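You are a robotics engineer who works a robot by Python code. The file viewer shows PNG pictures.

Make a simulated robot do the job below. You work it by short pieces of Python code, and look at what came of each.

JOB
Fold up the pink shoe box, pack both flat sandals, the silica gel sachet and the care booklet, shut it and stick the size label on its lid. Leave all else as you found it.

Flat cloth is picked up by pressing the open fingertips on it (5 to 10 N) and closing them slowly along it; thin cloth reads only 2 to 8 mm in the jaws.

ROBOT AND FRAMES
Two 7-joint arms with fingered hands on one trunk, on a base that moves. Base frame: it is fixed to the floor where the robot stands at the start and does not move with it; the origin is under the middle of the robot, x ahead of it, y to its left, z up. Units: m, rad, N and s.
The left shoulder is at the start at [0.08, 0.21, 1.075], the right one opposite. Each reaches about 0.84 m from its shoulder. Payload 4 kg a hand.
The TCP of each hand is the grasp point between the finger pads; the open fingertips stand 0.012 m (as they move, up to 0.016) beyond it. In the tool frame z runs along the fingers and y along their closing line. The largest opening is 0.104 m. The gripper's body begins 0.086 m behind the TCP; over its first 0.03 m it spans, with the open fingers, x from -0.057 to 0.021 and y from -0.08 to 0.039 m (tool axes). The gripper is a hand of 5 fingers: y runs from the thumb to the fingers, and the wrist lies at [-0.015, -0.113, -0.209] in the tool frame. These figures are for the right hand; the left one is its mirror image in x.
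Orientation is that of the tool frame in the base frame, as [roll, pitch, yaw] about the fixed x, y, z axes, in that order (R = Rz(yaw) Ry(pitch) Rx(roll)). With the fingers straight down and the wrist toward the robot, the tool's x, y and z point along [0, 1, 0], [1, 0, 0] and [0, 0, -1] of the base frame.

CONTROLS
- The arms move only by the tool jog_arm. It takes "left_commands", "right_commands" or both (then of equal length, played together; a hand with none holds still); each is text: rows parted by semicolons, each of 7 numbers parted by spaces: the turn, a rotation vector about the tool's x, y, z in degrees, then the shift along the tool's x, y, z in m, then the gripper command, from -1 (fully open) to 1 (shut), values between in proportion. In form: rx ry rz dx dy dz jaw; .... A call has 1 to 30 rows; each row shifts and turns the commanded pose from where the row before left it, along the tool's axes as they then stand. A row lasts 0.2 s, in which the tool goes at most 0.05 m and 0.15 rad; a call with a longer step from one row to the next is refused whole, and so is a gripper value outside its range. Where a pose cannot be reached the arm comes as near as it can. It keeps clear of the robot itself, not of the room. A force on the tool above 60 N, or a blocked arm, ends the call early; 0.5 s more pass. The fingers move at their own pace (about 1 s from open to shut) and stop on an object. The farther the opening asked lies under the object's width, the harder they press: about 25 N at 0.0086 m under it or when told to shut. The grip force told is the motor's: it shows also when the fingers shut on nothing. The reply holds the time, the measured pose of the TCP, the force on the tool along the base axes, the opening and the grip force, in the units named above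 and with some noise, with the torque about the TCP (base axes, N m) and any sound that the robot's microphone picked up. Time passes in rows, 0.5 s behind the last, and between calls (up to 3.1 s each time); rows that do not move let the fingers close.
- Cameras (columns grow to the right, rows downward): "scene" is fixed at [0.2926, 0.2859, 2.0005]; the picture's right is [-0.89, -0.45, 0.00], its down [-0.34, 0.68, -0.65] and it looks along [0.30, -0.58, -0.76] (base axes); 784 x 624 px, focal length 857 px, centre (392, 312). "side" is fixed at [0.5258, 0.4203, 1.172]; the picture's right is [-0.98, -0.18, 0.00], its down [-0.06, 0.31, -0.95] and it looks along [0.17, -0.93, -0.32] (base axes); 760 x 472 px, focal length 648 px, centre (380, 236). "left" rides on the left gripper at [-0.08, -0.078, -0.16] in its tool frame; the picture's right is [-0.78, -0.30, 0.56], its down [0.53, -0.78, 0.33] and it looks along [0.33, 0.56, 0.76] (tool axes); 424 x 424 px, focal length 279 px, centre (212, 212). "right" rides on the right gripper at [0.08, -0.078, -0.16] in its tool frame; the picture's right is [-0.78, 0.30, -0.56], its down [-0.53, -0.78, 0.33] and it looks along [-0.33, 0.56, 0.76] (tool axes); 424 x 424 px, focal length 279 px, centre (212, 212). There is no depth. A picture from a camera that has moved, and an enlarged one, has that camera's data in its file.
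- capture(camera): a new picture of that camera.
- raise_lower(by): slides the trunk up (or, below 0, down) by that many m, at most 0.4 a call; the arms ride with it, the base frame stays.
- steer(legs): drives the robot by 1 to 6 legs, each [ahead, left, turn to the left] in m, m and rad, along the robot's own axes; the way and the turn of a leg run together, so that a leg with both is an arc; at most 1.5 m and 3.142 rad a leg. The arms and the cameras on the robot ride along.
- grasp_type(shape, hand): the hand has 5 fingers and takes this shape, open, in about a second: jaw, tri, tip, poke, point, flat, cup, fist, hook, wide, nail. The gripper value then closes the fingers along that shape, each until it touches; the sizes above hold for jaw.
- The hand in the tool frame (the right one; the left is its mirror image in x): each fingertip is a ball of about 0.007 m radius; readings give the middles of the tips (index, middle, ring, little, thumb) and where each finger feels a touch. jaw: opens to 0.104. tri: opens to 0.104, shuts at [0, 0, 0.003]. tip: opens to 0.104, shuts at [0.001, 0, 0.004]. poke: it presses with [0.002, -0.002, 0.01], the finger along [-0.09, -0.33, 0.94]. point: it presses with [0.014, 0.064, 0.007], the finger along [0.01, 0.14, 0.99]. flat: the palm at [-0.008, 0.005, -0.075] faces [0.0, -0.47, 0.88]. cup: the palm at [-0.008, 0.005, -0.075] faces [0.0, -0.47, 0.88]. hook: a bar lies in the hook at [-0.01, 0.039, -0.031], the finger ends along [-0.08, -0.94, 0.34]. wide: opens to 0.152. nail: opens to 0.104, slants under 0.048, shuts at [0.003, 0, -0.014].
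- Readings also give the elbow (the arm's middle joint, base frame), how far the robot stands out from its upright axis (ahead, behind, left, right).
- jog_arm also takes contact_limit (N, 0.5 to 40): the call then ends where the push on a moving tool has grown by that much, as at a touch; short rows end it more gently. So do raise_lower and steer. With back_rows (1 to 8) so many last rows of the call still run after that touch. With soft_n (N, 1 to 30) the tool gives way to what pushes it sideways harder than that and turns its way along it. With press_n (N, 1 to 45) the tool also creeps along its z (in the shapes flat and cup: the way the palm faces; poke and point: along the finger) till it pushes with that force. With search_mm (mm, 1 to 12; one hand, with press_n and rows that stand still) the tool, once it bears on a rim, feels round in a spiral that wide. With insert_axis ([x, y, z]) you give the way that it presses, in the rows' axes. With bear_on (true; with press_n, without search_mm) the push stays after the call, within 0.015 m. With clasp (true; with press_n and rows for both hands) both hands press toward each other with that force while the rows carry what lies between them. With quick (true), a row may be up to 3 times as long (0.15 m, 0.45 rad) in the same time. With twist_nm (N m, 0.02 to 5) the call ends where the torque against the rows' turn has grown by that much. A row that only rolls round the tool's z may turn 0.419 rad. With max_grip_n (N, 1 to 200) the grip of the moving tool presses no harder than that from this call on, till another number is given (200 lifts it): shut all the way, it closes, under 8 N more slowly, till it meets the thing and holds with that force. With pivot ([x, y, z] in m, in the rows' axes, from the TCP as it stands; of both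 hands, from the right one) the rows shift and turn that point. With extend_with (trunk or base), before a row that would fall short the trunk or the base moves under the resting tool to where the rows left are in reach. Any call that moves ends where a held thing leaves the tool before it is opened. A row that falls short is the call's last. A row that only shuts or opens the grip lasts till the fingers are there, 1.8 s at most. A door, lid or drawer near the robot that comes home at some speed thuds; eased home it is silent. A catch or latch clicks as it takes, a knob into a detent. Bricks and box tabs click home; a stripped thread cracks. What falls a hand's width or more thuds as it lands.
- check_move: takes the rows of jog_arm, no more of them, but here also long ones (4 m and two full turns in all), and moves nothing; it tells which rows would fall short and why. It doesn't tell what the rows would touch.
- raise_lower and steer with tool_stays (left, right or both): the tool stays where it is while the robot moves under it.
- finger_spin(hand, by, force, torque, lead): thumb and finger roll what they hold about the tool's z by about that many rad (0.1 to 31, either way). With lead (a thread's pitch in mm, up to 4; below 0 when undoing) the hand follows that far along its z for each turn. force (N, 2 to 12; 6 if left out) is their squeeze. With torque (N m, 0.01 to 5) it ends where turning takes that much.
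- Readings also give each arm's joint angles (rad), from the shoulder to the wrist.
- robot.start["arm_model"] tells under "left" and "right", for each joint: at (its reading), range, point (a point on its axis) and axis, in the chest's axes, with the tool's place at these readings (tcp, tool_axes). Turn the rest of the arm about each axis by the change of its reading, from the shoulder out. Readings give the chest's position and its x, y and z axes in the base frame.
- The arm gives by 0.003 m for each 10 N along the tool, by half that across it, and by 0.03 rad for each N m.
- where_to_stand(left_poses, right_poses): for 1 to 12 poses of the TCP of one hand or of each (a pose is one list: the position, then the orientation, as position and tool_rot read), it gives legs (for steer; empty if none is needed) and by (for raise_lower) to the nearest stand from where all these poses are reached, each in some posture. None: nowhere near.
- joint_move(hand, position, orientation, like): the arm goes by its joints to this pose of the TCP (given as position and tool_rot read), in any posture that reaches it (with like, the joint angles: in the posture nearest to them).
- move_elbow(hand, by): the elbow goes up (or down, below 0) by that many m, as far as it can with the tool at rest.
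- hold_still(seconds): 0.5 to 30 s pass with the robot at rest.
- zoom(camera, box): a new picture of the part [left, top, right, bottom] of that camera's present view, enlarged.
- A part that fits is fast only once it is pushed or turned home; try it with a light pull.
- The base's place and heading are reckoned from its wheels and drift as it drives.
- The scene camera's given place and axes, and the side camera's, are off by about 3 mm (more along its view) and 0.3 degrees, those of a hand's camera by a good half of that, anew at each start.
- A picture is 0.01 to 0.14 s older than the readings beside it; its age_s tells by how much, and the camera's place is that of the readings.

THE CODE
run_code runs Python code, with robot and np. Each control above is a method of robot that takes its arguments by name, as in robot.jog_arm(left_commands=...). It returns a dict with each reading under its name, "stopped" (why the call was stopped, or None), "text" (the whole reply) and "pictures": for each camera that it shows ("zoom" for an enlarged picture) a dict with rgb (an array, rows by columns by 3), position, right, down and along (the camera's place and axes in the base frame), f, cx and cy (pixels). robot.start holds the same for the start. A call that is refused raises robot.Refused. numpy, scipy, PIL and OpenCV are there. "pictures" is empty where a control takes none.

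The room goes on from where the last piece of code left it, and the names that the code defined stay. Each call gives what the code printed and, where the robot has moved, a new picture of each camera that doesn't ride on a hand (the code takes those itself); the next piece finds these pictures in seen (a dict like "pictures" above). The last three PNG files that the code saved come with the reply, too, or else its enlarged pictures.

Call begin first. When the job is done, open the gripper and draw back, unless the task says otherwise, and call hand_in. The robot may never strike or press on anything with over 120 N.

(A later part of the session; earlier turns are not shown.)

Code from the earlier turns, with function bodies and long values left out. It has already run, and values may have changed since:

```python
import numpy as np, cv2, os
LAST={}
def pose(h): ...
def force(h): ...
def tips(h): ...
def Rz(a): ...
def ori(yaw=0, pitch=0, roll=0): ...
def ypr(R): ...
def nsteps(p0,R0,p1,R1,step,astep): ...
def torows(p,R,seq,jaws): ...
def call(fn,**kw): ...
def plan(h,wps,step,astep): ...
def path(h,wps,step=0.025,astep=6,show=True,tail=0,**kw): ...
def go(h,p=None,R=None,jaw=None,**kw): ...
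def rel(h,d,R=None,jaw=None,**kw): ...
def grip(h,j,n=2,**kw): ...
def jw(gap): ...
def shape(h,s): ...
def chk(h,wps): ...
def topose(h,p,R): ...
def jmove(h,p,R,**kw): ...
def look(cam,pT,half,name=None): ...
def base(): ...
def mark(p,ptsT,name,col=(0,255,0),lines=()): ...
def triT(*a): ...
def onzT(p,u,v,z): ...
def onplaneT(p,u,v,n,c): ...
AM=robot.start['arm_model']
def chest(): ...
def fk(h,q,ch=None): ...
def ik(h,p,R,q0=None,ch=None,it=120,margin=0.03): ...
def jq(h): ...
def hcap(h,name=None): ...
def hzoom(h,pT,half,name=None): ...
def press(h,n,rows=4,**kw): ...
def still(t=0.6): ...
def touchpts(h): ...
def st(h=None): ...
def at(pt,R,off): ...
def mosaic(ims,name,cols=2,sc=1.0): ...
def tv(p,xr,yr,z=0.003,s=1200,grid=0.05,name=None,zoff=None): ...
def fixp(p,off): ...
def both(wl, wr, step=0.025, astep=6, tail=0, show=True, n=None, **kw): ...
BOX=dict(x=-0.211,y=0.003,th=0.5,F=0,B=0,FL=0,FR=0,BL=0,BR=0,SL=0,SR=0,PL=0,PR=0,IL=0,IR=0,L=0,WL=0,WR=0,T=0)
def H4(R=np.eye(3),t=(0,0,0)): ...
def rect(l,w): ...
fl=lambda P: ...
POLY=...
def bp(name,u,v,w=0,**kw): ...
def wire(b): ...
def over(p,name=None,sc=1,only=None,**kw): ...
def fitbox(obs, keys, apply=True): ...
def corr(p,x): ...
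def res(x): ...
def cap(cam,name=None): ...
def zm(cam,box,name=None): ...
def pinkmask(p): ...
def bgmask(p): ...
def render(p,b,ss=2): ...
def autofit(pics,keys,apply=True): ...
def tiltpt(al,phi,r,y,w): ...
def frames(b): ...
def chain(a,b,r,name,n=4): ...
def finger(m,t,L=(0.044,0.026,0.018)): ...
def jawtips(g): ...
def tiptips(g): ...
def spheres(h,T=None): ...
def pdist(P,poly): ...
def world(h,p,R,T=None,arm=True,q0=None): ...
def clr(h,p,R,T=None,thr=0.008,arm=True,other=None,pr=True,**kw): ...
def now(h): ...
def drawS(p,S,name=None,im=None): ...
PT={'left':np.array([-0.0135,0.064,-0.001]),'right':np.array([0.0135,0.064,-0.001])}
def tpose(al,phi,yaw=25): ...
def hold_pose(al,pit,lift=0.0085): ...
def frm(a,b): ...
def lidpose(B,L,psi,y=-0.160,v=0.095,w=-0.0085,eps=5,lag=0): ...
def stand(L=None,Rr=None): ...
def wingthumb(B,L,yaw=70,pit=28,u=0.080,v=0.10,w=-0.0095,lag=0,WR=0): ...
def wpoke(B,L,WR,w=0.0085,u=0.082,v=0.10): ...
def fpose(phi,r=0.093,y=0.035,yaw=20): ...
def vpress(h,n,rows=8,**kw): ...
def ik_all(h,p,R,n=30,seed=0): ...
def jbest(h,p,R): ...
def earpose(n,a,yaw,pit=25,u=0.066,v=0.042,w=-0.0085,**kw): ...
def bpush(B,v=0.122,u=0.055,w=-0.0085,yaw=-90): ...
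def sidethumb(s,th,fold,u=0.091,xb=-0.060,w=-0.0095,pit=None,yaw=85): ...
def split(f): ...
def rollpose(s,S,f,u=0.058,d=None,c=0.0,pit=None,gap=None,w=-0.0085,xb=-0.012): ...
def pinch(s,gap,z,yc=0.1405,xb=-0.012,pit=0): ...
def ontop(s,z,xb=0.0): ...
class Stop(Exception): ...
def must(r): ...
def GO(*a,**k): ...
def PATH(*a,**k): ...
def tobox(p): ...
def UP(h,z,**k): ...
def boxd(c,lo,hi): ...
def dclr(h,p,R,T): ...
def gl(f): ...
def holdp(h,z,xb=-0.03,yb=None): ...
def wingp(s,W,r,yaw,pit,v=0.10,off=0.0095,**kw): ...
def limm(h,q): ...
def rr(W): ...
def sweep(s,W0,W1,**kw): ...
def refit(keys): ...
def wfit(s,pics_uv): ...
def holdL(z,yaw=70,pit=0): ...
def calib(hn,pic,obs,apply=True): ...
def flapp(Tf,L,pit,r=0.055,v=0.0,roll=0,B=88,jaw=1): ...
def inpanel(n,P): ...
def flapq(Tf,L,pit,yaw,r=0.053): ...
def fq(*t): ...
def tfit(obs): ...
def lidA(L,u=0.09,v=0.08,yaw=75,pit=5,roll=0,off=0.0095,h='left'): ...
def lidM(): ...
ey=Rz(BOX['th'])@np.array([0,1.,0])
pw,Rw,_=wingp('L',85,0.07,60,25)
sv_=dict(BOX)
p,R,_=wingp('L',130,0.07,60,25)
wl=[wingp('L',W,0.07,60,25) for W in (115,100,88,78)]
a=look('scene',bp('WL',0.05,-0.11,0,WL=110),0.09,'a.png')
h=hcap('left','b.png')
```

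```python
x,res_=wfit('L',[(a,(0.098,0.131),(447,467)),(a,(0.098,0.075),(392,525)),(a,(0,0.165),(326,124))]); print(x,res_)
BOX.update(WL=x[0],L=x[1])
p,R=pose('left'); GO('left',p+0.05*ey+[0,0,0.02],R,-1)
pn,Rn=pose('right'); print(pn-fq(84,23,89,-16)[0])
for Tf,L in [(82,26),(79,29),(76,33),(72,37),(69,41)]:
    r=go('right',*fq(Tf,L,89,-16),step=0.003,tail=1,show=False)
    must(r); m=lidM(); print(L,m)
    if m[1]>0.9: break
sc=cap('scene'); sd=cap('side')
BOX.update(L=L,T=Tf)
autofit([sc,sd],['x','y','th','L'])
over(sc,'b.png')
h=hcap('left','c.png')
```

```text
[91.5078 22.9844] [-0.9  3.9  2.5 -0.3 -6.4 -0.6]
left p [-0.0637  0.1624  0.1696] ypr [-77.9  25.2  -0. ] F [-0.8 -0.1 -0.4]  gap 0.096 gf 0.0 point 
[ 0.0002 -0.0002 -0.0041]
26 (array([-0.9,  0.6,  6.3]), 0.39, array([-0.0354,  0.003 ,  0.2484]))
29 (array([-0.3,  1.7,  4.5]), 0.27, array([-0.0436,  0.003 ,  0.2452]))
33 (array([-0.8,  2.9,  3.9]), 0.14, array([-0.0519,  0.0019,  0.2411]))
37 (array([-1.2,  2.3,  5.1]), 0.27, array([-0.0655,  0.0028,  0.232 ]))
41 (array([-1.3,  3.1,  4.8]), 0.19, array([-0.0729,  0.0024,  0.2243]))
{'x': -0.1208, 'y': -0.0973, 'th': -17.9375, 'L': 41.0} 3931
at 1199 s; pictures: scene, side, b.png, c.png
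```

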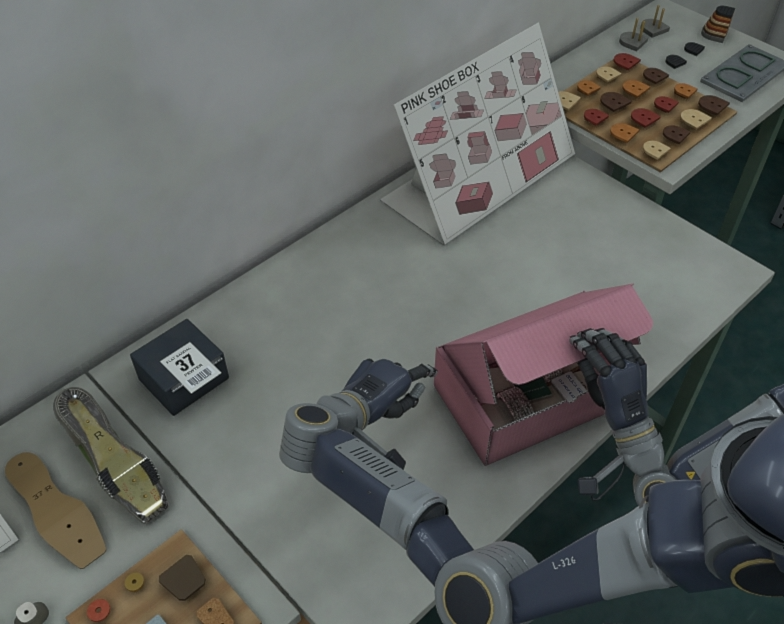

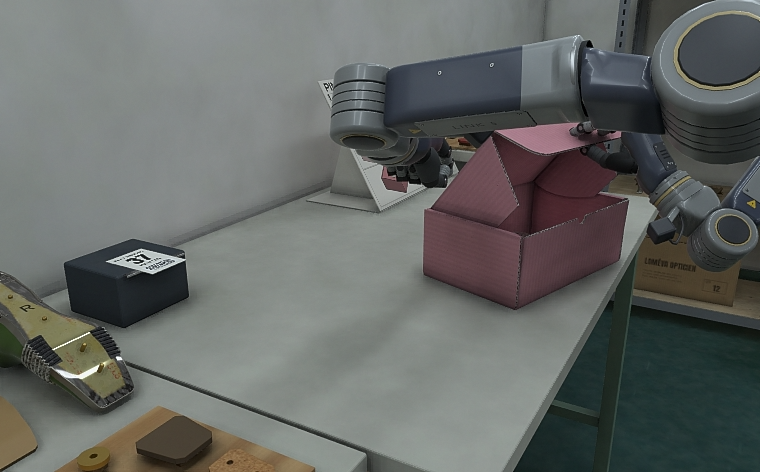

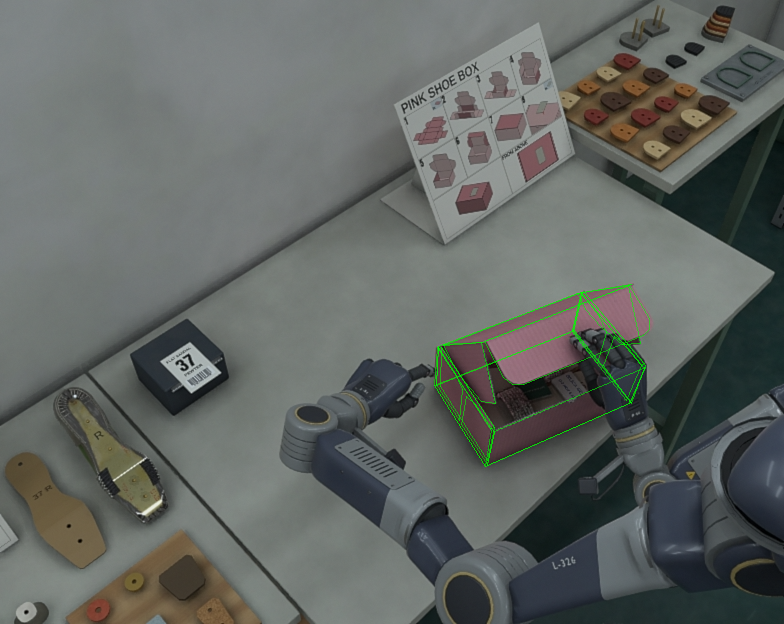

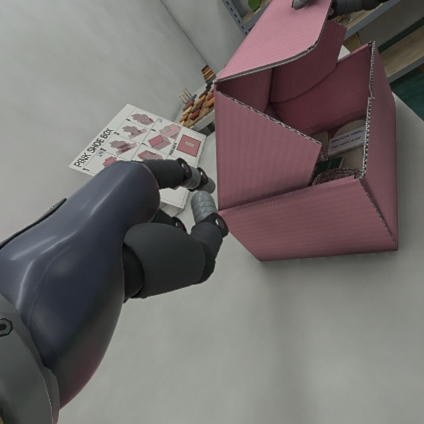

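```python
ex=Rz(BOX['th'])@np.array([1.,0,0]); ey=Rz(BOX['th'])@np.array([0,1.,0])
kA=dict(u=0.095,v=0.08,yaw=76,pit=-4)
p1,R1,_=lidA(41,off=0.04,**kA)
wl=[(p1+0.06*ey+[0,0,0.015],R1,-1),(p1,R1,-1),lidA(41,off=0.018,**kA)]
print(chk('left',wl)['text'][:30])
for p,R,j in wl: clr('left',p,R,'point',thr=0.02,other=now('right'))
PATH('left',wl,step=0.015,tail=1)
r=go('left',*lidA(41,off=0.006,**kA),step=0.002,contact_limit=1.5,tail=2)
print(inpanel('L',tips('left')[0]), lidM())
h=hcap('left','c.png')
```

```text
every row is in reach
left fingertips at the last pose, as now bent (base frame): [[0.547, -0.556, 0.971], [0.595, -0.506, 1.034], [0.61, -0.509, 1.038], [0.621, -0.514, 1.043], [0.557, -0.527, 1.0]]
every row is in reach
left fin
l [-0.003  0.08   0.224] [-93.9  -4.    0. ] 
l [-0.021  0.023  0.209] [-93.9  -4.    0. ] 
l [-0.037  0.028  0.195] [-93.9  -4.    0. ] I3/L:9 T3/L:17
left p [-0.0382  0.0278  0.1949] ypr [-94.2  -3.8   0.2] F [-0.5 -0.9  0.1]  gap 0.096 gf 0.0 point 
  >> stopped in row 6 (left hand): the force on the tool changed by as much as was asked; the commanded pose now lies on the row's line, as far along as the tool got
left p [-0.0432  0.0301  0.1895] ypr [-93.9  -4.2   0. ] F [0.  1.1 0.7]  gap 0.0 gf 0.1 point {'I': array([-0.0655, -0.0316,  0.1805])}
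[ 0.0936  0.0805 -0.009 ] (array([-1.2,  0.4,  2.5]), 0.07, array([-0.0743,  0.0016,  0.2245]))
at 1205 s; pictures: scene, side, c.png
```

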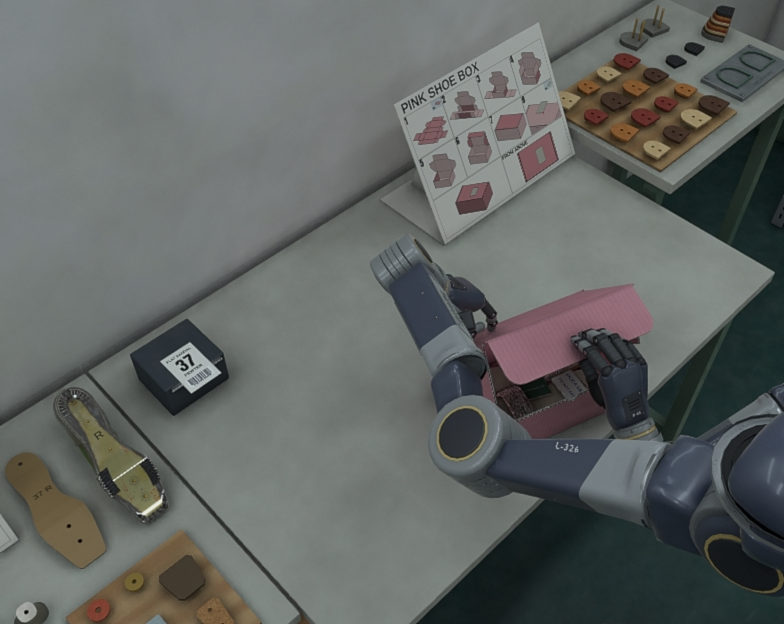

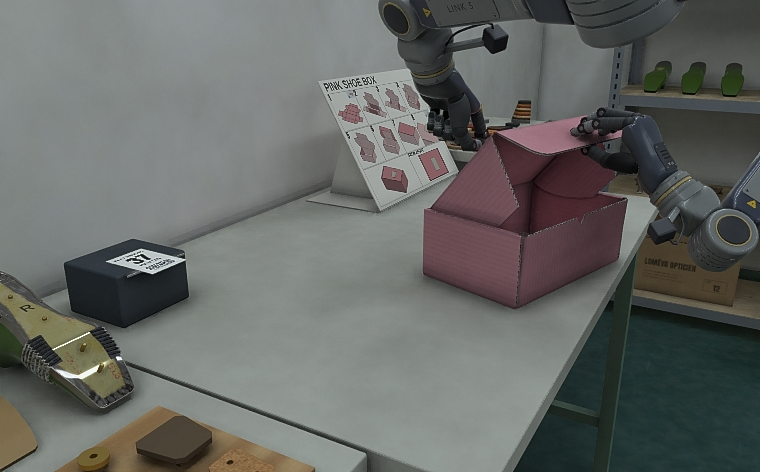

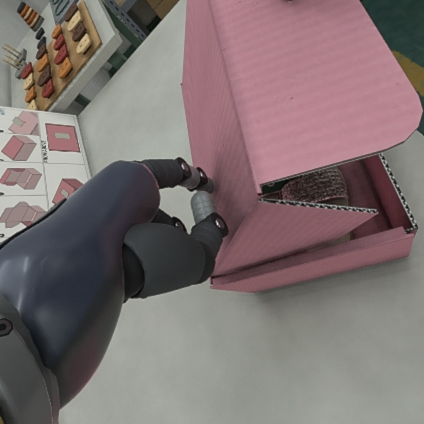

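```python
grip('right',jw(0.045),3)
p,R=pose('right')
r=go('right',p-0.04*R[:,2]+[0,0,0.003],R,jw(0.045),step=0.008)
if r['stopped']: 
    p,R=pose('right'); GO('right',p-0.035*R[:,2],R,jw(0.045),step=0.008)
st('left')
sc=cap('scene'); sd=cap('side'); BOX['T']=62
autofit([sc,sd],['x','y','th','L','T']); over(sd,'a.png')
def flapB(L,Tf,r=0.062,v=0.02,yaw=25,pit=40,roll=0,off=0.0095):
    R=Rz(BOX['th'])@ori(yaw,pit,roll)
    return (at(bp('T',r,v,-off,L=L,T=Tf),R,PT['right']),R,-1)
sv_=dict(BOX)
for yaw,pit in [(15,30),(25,30),(35,30),(25,45),(35,45),(35,15)]:
    o=[]
    for L,Tf in [(50,62),(58,106)]:
        BOX.update(L=L,T=Tf); p,R,_=flapB(L,Tf,yaw=yaw,pit=pit); q,e=ik('right',p,R); print(round(e,3),round(limm('right',q),2),end=' '); clr('right',p,R,'point',thr=0.02)
BOX.update(sv_)
```

```text
right p [-0.1905 -0.0746  0.223 ] ypr [-6.9 88.9 -9.4] F [-0.6 -0.   0.6] m gap 0.0447 gf 0.0 jaw 
right p [-0.2296 -0.0615  0.2255] ypr [-6.9 88.9 -9.4] F [-0.8  0.7 -0.3]  gap 0.0447 gf 0.0 jaw 
left p [-0.0427  0.0303  0.1893] ypr [-93.8  -4.2   0. ] F [ 1.9 -0.1  1.3]  gap 0.0002 gf 0.1 point {'I': array([-0.0662, -0.0337,  0.1805])}
{'x': -0.1188, 'y': -0.1001, 'th': -18.1875, 'L': 41.0, 'T': 66.0} 5232
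0.0 0.09 r [-0.264 -0.06   0.174] [-3.2 30.   0. ] I3/T:1 I2/T:17
0.0 0.09 r [-0.245 -0.066  0.112] [-3.2 30.   0. ] I3/T:1 I2/T:14
0.0 0.03 r [-0.261 -0.07   0.174] [ 6.8 30.  -0. ] I3/T:1 I2/T:16 R1/T:19
0.004 0.03 r [-0.243 -0.076  0.112] [ 6.8 30.  -0. ] I3/T:1 I2/T:14 IK!0.004
0.025 0.03 r [-0.257 -0.078  0.174] [16.8 30.   0. ] I3/T:1 R1/T:12 R2/T:13 L1/T:14 L2/T:15 I2/T:16 M1/T:18 M2/T:19 IK!0.025
0.021 0.03 r [-0.238 -0.085  0.112] [16.8 30.   0. ] I3/T:1 I2/T:13 IK!0.021
0.034 0.03 r [-0.251 -0.068  0.161] [ 6.8 45.  -0. ] I3/T:1 R1/T:12 L1/T:12 R2/T:13 L2/T:13 I2/T:14 M1/T:15 M2/T:16 T3/T:20 IK!0.034
0.031 0.03 r [-0.232 -0.074  0.099] [ 6.8 45.  -0. ] I3/T:1 I2/T:15 IK!0.031
0.058 0.03 r [-0.247 -0.075  0.161] [16.8 45.   0. ] L1/T:-0 L2/T:1 I3/T:1 R1/T:1 R2/T:2 M1/T:8 M2/T:9 I2/T:14 L3/T:16 T3/T:17 IK!0.058
0.045 0.03 r [-0.228 -0.082  0.099] [16.8 45.   0. ] I3/T:1 I2/T:14 L1/T:17 L2/T:18 R1/F:18 R2/F:19 R1/T:19 L2/F:19 L1/F:19 IK!0.045
0.0 0.17 r [-0.263 -0.08   0.189] [16.8 15.   0. ] I3/T:1 I2/T:17
0.0 0.09 r [-0.245 -0.087  0.127] [16.8 15.   0. ] I3/T:1 I2/T:10
at 1209 s; pictures: scene, side, a.png
```

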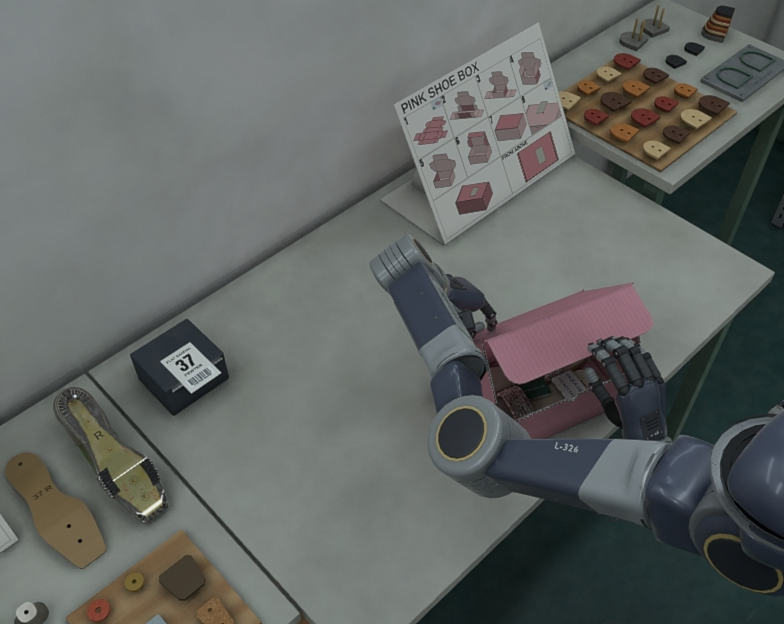

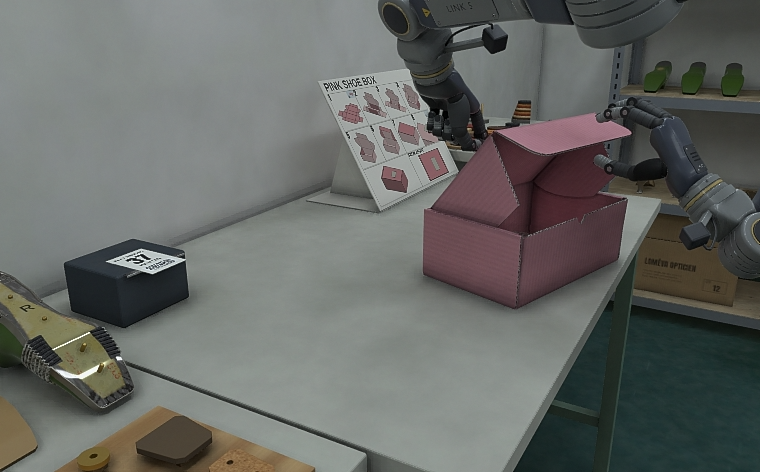

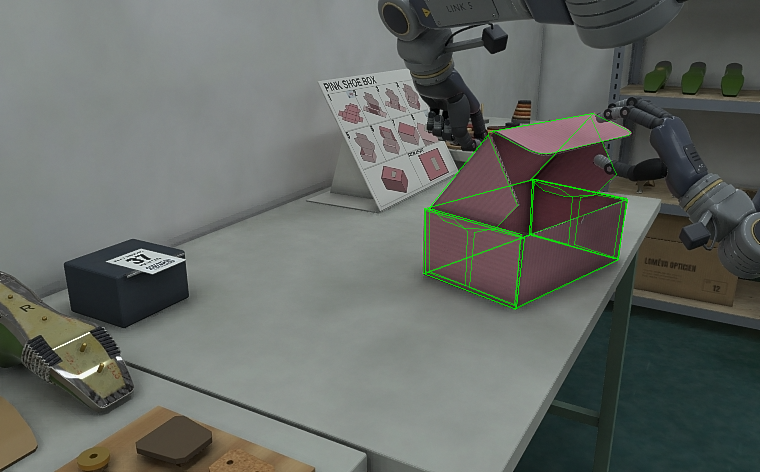

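```python
import inspect
print(BOX)
print(base())
for h in ('left','right'):
    print(h,pose(h),force(h),jq(h) if callable(jq) else None)
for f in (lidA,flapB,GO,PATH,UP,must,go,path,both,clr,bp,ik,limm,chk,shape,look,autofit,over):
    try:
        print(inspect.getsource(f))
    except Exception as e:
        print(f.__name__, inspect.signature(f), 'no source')
```

```text
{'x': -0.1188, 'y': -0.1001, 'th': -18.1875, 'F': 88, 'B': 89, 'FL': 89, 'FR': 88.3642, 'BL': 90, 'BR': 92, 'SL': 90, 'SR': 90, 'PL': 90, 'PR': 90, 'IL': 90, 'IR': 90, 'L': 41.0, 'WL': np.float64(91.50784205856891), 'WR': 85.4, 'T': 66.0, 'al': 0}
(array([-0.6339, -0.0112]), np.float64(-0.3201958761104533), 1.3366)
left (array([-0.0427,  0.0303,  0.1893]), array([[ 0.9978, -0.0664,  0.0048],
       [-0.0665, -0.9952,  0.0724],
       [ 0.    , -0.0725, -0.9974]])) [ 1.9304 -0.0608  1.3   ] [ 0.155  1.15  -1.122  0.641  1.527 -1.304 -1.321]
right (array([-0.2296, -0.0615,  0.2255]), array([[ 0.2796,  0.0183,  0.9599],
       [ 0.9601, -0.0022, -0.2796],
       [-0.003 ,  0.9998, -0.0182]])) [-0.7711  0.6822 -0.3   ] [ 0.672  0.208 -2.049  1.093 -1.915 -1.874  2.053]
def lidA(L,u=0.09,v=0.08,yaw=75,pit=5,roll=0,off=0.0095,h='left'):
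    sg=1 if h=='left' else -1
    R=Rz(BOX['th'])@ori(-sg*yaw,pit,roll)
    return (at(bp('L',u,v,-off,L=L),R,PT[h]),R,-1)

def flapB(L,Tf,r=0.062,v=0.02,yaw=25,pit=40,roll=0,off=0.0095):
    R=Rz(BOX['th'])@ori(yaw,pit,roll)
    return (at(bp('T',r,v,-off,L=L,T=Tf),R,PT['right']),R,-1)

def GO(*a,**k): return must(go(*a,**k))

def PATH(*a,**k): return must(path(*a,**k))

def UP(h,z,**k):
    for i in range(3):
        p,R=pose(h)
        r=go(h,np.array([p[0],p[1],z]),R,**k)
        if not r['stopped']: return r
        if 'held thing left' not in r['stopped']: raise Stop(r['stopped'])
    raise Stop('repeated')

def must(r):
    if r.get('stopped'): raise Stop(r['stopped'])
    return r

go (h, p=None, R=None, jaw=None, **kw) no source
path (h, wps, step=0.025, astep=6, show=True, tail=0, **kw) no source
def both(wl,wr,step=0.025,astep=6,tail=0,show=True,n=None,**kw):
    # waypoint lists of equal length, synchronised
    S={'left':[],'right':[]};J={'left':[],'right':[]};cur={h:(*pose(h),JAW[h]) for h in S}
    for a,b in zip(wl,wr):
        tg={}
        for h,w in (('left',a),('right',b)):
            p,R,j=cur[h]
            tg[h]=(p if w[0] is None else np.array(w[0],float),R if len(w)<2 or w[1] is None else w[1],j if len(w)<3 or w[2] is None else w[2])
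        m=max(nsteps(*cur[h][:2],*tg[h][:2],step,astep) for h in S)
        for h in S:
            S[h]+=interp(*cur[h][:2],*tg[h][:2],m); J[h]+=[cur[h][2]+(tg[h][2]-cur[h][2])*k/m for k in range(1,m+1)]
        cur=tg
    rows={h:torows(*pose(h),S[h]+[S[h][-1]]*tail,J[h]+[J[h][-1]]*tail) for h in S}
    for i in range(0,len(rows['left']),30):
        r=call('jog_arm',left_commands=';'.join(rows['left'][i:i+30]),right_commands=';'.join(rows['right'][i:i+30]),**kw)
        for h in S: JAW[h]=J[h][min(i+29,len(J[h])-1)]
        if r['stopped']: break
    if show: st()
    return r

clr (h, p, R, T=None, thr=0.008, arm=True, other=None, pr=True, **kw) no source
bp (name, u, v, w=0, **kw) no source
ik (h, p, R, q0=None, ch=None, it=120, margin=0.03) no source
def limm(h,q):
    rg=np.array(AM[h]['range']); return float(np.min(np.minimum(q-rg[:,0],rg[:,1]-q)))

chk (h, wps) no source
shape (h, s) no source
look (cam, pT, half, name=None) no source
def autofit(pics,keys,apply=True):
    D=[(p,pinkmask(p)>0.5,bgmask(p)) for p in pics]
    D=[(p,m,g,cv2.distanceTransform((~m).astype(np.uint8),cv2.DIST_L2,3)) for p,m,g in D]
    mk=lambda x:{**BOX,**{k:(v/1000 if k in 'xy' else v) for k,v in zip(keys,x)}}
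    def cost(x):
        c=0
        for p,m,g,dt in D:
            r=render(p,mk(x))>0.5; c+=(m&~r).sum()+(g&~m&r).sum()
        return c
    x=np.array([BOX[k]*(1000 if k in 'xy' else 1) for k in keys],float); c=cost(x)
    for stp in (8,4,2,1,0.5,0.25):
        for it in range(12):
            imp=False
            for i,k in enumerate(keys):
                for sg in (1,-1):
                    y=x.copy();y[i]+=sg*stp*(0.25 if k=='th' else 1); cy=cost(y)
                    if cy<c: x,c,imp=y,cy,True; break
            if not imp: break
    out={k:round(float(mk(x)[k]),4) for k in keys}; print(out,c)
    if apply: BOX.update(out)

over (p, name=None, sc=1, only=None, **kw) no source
at 1209 s; pictures: none, as the robot has not moved
```

```python
sc=cap('scene'); sd=cap('side')
c=bp('L',0.08,0,0)
print(c)
look('scene',np.array([-0.13,-0.08,0.12]),0.25,'a.png')
look('side',np.array([-0.13,-0.08,0.12]),0.25,'b.png')
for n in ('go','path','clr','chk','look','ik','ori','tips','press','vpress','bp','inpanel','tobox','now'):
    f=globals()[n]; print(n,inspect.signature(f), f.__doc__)
print(POLY.keys())
for k in ('L','T','WL','F','B'): print(k,POLY[k])
```

```text
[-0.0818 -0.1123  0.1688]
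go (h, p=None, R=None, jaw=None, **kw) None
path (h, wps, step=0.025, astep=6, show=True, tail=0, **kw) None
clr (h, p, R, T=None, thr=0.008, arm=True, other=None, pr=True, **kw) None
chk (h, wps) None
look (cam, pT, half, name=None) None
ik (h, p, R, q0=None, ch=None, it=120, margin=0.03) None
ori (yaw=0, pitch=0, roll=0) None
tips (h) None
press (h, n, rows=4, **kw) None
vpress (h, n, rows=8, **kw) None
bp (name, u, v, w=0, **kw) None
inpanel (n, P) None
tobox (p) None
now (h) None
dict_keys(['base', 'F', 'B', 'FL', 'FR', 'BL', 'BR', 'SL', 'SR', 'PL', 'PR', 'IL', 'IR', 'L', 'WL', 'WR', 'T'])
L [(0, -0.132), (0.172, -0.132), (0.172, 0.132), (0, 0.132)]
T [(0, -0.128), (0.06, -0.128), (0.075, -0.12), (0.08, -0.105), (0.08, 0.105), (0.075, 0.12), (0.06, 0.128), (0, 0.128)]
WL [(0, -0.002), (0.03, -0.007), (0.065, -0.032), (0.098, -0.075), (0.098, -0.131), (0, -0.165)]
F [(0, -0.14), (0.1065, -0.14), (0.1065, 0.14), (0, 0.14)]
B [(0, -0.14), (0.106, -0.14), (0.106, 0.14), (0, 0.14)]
at 1209 s; pictures: a.png, b.png
```

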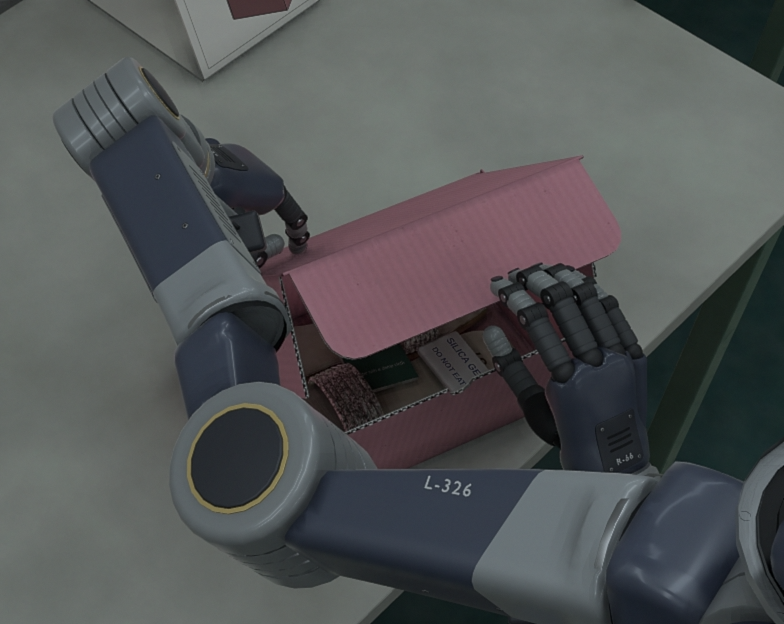

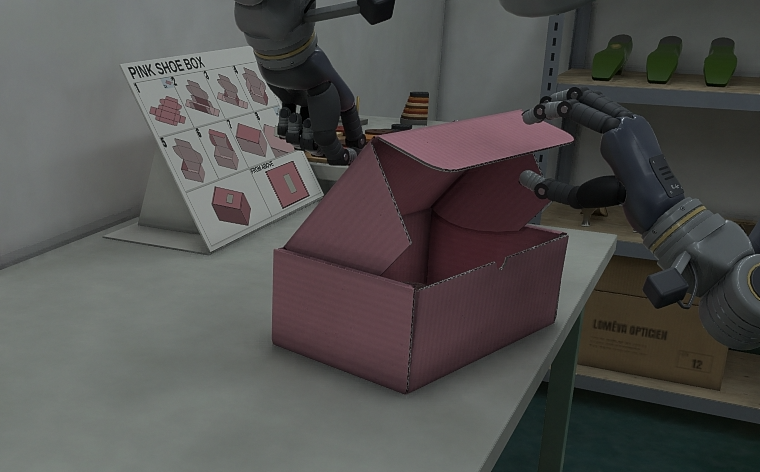

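```python
import dis
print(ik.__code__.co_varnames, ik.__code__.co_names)
print(LAST.keys())
print({k:LAST[k] for k in LAST if 'chest' in k})
print(ik('right',*flapB(63,104,yaw=15,pit=30)[:2]))
```

```text
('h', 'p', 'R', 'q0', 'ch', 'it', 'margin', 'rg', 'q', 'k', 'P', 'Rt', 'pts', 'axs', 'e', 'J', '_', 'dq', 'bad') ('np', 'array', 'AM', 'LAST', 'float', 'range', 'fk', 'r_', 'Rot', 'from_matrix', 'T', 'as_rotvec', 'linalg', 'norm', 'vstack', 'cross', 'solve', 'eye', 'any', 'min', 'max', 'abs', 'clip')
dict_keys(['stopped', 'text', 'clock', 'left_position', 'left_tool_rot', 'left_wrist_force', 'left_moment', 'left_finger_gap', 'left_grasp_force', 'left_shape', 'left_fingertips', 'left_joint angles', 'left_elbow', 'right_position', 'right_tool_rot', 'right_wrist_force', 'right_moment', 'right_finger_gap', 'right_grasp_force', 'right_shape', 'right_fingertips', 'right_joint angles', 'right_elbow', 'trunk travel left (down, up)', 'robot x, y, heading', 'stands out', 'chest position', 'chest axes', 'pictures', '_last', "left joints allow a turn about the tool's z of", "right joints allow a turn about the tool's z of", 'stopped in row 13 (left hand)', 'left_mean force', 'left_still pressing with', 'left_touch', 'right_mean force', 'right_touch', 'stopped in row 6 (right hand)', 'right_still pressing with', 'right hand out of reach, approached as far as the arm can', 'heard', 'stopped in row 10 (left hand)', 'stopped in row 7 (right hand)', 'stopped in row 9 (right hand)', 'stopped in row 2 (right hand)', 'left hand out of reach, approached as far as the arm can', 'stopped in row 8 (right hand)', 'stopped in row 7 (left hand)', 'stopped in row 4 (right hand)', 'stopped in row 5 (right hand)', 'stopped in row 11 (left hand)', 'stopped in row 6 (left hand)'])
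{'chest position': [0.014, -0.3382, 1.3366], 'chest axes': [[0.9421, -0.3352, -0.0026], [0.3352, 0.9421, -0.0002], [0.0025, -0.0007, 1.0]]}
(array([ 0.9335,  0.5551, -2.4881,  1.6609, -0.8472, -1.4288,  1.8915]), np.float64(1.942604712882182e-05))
at 1209 s; pictures: none, as the robot has not moved
```

```python
print(np.round(np.array(AM['right']['range']),2).tolist())
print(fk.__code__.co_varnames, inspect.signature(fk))
cp=np.array(LAST['chest position']); ca=np.array(LAST['chest axes'])
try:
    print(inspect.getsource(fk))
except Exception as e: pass
dis.dis(fk)
```

```text
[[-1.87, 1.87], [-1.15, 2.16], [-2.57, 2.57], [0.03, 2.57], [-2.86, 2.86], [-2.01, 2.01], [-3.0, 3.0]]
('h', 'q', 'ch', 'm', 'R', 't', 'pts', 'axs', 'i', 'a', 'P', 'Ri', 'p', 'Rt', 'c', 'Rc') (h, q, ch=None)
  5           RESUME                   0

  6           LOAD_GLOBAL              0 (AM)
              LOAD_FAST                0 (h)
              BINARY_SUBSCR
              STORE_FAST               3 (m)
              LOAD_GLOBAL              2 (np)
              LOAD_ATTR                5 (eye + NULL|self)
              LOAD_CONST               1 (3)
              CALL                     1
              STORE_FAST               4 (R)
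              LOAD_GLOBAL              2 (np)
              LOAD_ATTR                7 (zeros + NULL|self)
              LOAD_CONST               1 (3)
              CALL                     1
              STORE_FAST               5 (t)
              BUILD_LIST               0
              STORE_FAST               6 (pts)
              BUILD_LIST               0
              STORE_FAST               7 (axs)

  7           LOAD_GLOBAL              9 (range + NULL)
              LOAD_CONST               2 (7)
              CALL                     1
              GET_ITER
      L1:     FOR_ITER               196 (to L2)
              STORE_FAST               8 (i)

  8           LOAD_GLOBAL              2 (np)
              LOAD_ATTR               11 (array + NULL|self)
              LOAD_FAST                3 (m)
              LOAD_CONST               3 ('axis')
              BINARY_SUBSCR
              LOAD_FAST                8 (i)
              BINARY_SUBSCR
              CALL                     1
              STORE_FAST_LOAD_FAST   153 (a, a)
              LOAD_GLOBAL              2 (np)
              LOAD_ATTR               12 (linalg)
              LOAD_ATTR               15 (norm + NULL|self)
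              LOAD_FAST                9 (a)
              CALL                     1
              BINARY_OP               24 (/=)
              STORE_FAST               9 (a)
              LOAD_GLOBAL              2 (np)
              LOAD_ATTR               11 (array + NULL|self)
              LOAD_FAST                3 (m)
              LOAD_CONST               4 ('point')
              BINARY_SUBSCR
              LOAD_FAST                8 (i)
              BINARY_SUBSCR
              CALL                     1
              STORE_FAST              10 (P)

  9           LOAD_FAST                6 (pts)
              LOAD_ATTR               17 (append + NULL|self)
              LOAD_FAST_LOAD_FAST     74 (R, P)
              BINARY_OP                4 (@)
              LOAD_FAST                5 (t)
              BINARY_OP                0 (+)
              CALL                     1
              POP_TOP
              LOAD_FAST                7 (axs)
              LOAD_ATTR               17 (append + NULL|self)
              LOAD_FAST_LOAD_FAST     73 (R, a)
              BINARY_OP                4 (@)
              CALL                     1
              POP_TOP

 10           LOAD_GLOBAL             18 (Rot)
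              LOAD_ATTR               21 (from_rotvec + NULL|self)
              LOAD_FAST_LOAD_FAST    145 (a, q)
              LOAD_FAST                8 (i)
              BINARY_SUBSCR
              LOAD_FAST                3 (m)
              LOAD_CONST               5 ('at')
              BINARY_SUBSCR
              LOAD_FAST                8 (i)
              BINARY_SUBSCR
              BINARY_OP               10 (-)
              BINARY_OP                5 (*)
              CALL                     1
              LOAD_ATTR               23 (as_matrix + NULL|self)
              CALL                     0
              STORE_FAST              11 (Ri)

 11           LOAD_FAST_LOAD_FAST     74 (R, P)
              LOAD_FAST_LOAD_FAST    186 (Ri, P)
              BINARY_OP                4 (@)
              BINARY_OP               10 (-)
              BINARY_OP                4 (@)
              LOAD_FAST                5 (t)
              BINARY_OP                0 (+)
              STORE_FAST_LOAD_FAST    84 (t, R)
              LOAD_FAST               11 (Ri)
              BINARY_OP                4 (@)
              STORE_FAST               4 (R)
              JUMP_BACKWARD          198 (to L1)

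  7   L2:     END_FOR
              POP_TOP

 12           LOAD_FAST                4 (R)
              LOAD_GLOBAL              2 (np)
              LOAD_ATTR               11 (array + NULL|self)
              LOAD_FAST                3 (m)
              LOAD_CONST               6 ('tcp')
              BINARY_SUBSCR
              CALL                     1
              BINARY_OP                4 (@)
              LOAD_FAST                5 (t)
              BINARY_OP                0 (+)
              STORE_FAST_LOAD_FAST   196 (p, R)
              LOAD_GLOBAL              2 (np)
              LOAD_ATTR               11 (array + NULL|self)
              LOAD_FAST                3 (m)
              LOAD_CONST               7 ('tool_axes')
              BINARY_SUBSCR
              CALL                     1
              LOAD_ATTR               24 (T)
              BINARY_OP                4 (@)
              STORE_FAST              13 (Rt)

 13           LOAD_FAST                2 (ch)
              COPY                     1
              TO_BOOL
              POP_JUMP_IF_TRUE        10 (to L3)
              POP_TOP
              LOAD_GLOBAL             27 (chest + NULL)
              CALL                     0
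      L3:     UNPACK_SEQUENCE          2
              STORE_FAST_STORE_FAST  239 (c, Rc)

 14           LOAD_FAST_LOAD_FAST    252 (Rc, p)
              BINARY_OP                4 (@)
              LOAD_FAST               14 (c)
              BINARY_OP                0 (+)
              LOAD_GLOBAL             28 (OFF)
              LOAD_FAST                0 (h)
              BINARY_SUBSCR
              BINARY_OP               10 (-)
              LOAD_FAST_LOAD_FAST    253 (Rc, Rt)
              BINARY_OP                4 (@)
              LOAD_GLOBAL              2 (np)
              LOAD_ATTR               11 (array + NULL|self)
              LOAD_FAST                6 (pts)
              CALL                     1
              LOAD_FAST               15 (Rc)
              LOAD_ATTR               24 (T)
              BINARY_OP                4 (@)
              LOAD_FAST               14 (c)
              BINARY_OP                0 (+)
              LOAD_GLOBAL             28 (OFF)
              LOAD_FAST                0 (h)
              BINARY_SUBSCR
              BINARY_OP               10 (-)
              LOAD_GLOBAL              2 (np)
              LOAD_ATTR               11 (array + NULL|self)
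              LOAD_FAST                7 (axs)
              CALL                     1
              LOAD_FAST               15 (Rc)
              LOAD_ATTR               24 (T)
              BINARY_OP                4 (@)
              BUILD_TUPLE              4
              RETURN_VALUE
at 1209 s; pictures: none, as the robot has not moved
```

```python
c0,Rc0=chest(); print(c0,Rc0)
def marg(h,w,dz,dx=0,dy=0,q0=None):
    q,e=ik(h,w[0],w[1],q0=q0,ch=(c0+np.array([dx,dy,dz]),Rc0))
    return q,e,limm(h,q)
for dx in (0,-0.05,-0.1):
  for dz in (0,-0.06,-0.12,-0.18):
    out=[]
    for (yaw,pit) in ((15,30),(15,45),(15,55),(35,40),(50,30)):
        m=[]
        for L,Tf in ((45,70),(65,104)):
            q,e,lm=marg('right',flapB(L,Tf,r=0.055,yaw=yaw,pit=pit),dz,dx)
            m.append(round(lm,2) if e<1e-3 else -1)
        out.append(m)
    ml=[]
    for L in (41,65,91):
        q,e,lm=marg('left',lidA(L,**kA),dz,dx); ml.append(round(lm,2) if e<1e-3 else -1)
    print(dx,dz,out,'left',ml)
```

```text
[-0.6292 -0.0135  0.5506] [[ 1.      0.0024  0.0026]
 [-0.0024  1.      0.0002]
 [-0.0026 -0.0002  1.    ]]
0 0 [[0.13, 0.08], [0.04, 0.03], [0.03, 0.09], [-1, -1], [0.05, 0.03]] left [0.57, 0.71, 0.7]
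0 -0.06 [[0.23, 0.1], [0.08, 0.03], [0.05, 0.03], [-1, -1], [0.1, 0.03]] left [0.62, 0.65, 0.71]
0 -0.12 [[0.29, 0.18], [0.17, 0.05], [0.11, 0.03], [0.08, -1], [0.24, 0.07]] left [0.53, 0.56, 0.62]
0 -0.18 [[0.19, 0.32], [0.29, 0.12], [0.22, 0.07], [0.12, 0.04], [0.14, 0.16]] left [0.44, 0.48, 0.53]
-0.05 0 [[0.35, 0.26], [0.22, 0.23], [0.22, 0.32], [0.07, 0.04], [0.15, 0.09]] left [-1, 0.21, 0.19]
-0.05 -0.06 [[0.48, 0.3], [0.28, 0.21], [0.23, 0.22], [0.12, 0.06], [0.22, 0.09]] left [0.06, 0.42, 0.45]
-0.05 -0.12 [[0.39, 0.4], [0.4, 0.24], [0.31, 0.21], [0.31, 0.09], [0.32, 0.18]] left [0.19, 0.51, 0.59]
-0.05 -0.18 [[0.31, 0.44], [0.38, 0.33], [0.44, 0.26], [0.25, 0.23], [0.31, 0.28]] left [0.19, 0.47, 0.53]
-0.1 0 [[0.61, 0.51], [0.45, 0.49], [0.45, 0.65], [0.25, 0.19], [0.23, 0.16]] left [-1, -1, -1]
-0.1 -0.06 [[0.64, 0.56], [0.51, 0.43], [0.45, 0.47], [0.34, 0.22], [0.28, 0.2]] left [-1, -1, -1]
-0.1 -0.12 [[0.52, 0.68], [0.63, 0.47], [0.53, 0.44], [0.47, 0.29], [0.45, 0.26]] left [-1, -1, -1]
-0.1 -0.18 [[0.44, 0.57], [0.5, 0.57], [0.6, 0.48], [0.4, 0.4], [0.42, 0.39]] left [-1, -1, -1]
at 1209 s; pictures: none, as the robot has not moved
```

```python
ex=Rz(BOX['th'])@np.array([1,0,0.]); ey=Rz(BOX['th'])@np.array([0,1,0.])
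p,R=pose('right')
T_=tips('right'); print(np.round([inpanel('T',t) for t in T_],4))
print(clr('right',p,R,jawtips(0.045),thr=0.02,other=now('left')))
p1=p-ex*0.03+np.array([0,0,0.0])
print(chk('right',[(p1,R)]))
for dz in (-0.06,-0.12):
    print(marg('right',(p,R),dz), marg('right',(p1,R),dz),marg('right',(p1,R),dz,-0.04))
print(LAST['trunk travel left (down, up)'])
```

```text
[[ 0.0841  0.0071 -0.0394]
 [ 0.0837 -0.0084 -0.0395]
 [ 0.0882 -0.0249 -0.0413]
 [ 0.0979 -0.0413 -0.047 ]
 [ 0.1023  0.0021  0.0175]]
r [-0.23  -0.062  0.225] [-6.9 88.9 -9.4] T3/T:19
{('T3', 'T'): np.float64(0.019241389988698947)}
every row is in reach
right fingertips at the last pose, as now bent (base frame): [[0.359, -0.51, 1.039], [0.349, -0.523, 1.039], [0.337, -0.533, 1.04], [0.318, -0.539, 1.042], [0.354, -0.513, 0.979]]
{'stopped': None, 'text': 'every row is in reach\nright fingertips at the last pose, as now bent (base frame): [[0.359, -0.51, 1.039], [0.349, -0.523, 1.039], [0.337, -0.533, 1.04], [0.318, -0.539, 1.042], [0.354, -0.513, 0.979]]', 'every row is in reach': '', 'right fingertips at the last pose, as now bent (base frame)': [[0.359, -0.51, 1.039], [0.349, -0.523, 1.039], [0.337, -0.533, 1.04], [0.318, -0.539, 1.042], [0.354, -0.513, 0.979]], 'pictures': {}}
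(array([ 0.7522,  0.3268, -2.2041,  1.3631, -1.8591, -1.8562,  1.8517]), np.float64(1.852260355121362e-05), 0.15095848695254288) (array([ 0.748 ,  0.3018, -2.2783,  1.3758, -1.8789, -1.9244,  1.7973]), np.float64(2.386927332333863e-05), 0.08271907056277605) (array([ 0.7002,  0.283 , -2.0834,  1.3265, -1.8977, -1.7961,  1.8711]), np.float64(2.0018353520663092e-05), 0.2110315244200982)
(array([ 0.7688,  0.3986, -2.2182,  1.5944, -1.851 , -1.7984,  1.6714]), np.float64(4.848437262417045e-06), 0.20870370542989658) (array([ 0.7595,  0.3674, -2.2874,  1.6072, -1.8904, -1.8616,  1.613 ]), np.float64(9.801556001073109e-06), 0.14548200853699944) (array([ 0.7284,  0.3548, -2.1178,  1.5576, -1.875 , -1.738 ,  1.6897]), np.float64(7.169241712970033e-06), 0.2690860398845647)
[-0.711, 0.129]
at 1209 s; pictures: scene, side
```

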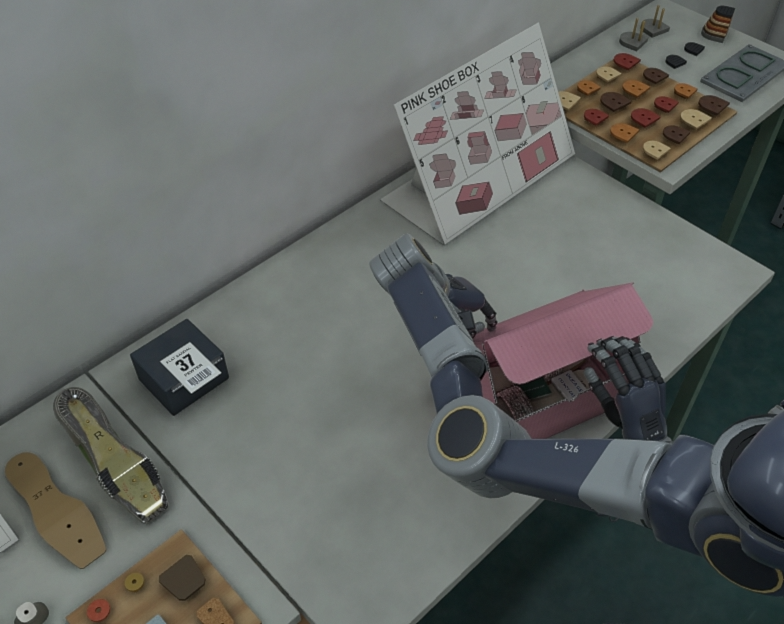

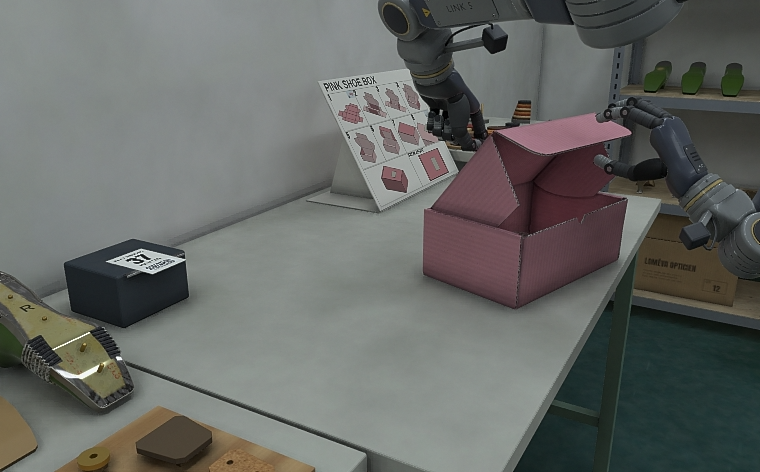

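```python
p,R=pose('right')
GO('right',p-ex*0.02+np.array([0,0,0.005]),R)
r=call('raise_lower',by=-0.11,tool_stays='both'); print(r['stopped']); st()
must(r)
r=call('steer',legs=[[-0.04,0,0]],tool_stays='both'); print(r['stopped']); st()
print(base(),jq('left'),jq('right'))
```

```text
right p [-0.247  -0.0571  0.2293] ypr [ -5.8  89.1 -10.5] F [-0.1 -0.5 -0.7]  gap 0.0447 gf 0.1 jaw 
None
left p [-0.0415  0.0286  0.1912] ypr [-93.8  -4.2   0. ] F [0.8 0.6 1.7]  gap 0.096 gf 0.1 point {'I': array([-0.0631, -0.0358,  0.1809])}
right p [-0.248  -0.0562  0.2308] ypr [ -1.6  89.1 -14.7] F [ 0.4 -0.2 -0.1]  gap 0.0447 gf 0.0 jaw 
None
left p [-0.0407  0.0289  0.1902] ypr [-93.9  -4.2  -0.1] F [0.  1.1 0.3]  gap 0.096 gf 0.1 point {'I': array([-0.0637, -0.0343,  0.1808])}
right p [-0.2465 -0.0567  0.2289] ypr [ -5.7  89.1 -10.5] F [-0.9  1.1  0.3]  gap 0.0447 gf 0.1 jaw 
(array([-0.6747, -0.0098]), np.float64(-0.2629000965973709), 1.2282) [ 0.047  1.396 -1.044  0.421  1.578 -1.471 -1.339] [ 0.702  0.367 -2.08   1.524 -1.857 -1.735  1.723]
at 1214 s; pictures: scene, side
```

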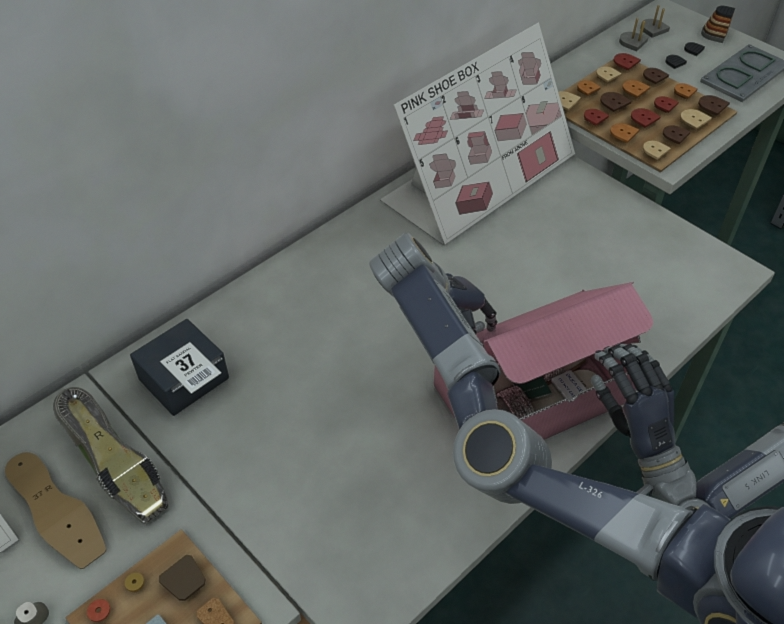

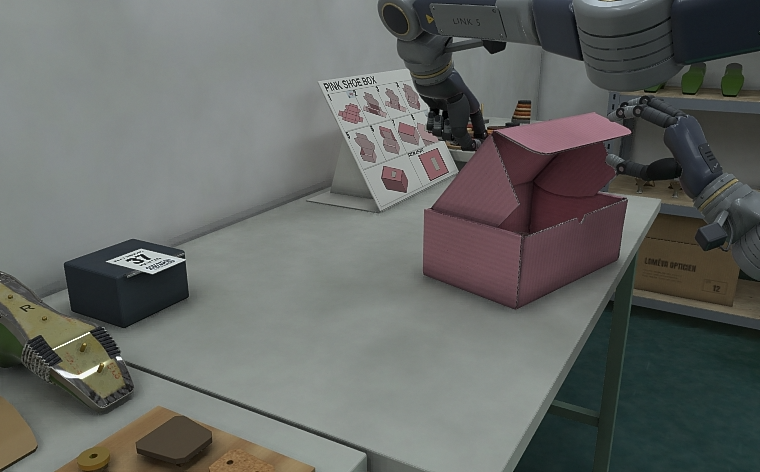

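```python
sc,sd=seen['scene'],seen['side']
c0,Rc0=chest()
p,R=pose('right')
kB=dict(r=0.055,v=0.0,yaw=15,pit=40)
w=flapB(45,68,off=0.04,**kB)
print(w[0])
w1=(p-ex*0.01+np.array([0,0,0.06])-ey*0.02,Rz(BOX['th'])@ori(8,70,0))
print(clr('right',*w1,jawtips(0.045),thr=0.03,other=now('left')))
print(clr('right',*w1,'point',thr=0.03,other=now('left')))
print(clr('right',*w[:2],'point',thr=0.03,other=now('left')))
print(chk('right',[w1,w[:2]])['text'][:300])
for L,Tf in ((45,68),(50,85),(56,100),(62,105),(68,103)):
    w=flapB(L,Tf,**kB); print(L,Tf,marg('right',w,0)[1:],end=' ')
    clr('right',*w[:2],'point',thr=0.02,other=now('left'),L=L,**{'T':None} if False else {})
```

```text
[-0.2582 -0.0812  0.2058]
r [-0.262 -0.073  0.289] [-10.2  70.    0. ] 
{}
r [-0.262 -0.073  0.289] [-10.2  70.    0. ] 
{}
r [-0.258 -0.081  0.206] [-3.2 40.  -0. ] I3/T:20
{('I3', 'T'): np.float64(0.020268977592218053)}
every row is in reach
right fingertips at the last pose, as now bent (base frame): [[0.367, -0.542, 1.006], [0.361, -0.556, 1.006], [0.353, -0.571, 1.009], [0.341, -0.583, 1.02], [0.322, -0.528, 0.968]]
every row is in reach
right fingertips at the last pose, as now bent (base frame): [[0.367, -0.542, 1.006], [0.361, -0.556, 1.006], [0.353, -0.571, 1.009], [0.341, -0.583, 1.02], [0.322, -0.528, 0.968]]
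45 68 (np.float64(0.0001659547447680528), 0.29095520090235505) r [-0.247 -0.085  0.178] [-3.2 40.  -0. ] I3/T:-1 I2/T:13 R1/T:16 T3/T:17 M1/T:17 R2/T:17 M2/T:18 L1/T:20
50 85 (np.float64(7.114473817747015e-05), 0.21819867687038075) r [-0.249 -0.084  0.147] [-3.2 40.  -0. ] I3/T:-8 I2/T:-2 T3/T:5 M1/T:7 M2/T:8 R1/T:10 R2/T:11 L1/T:11 L2/T:12 I1/T:17
56 100 (np.float64(4.351560742281998e-05), 0.18175804812616692) r [-0.246 -0.085  0.118] [-3.2 40.  -0. ] I2/T:-5 T3/T:-4 I3/T:-2 M1/T:-1 M2/T:-0 L1/T:3 R1/T:4 L2/T:4 I1/T:5 R2/T:5
62 105 (np.float64(3.0415066251450038e-05), 0.15432016945018034) r [-0.246 -0.085  0.098] [-3.2 40.  -0. ] I2/T:-8 T3/T:-8 M1/T:-6 M2/T:-5 L1/T:-1 L2/T:-0 R1/T:-0 R2/T:1 I3/T:2 I1/T:2
68 103 (np.float64(2.258733202643975e-05), 0.12275083303080514) r [-0.25  -0.084  0.08 ] [-3.2 40.  -0. ] T3/T:-6 I2/T:-6 M1/T:-6 M2/T:-5 R1/T:-3 L1/T:-2 R2/T:-2 L2/T:-1 I3/T:-0 I1/T:5
at 1214 s; pictures: scene, side
```

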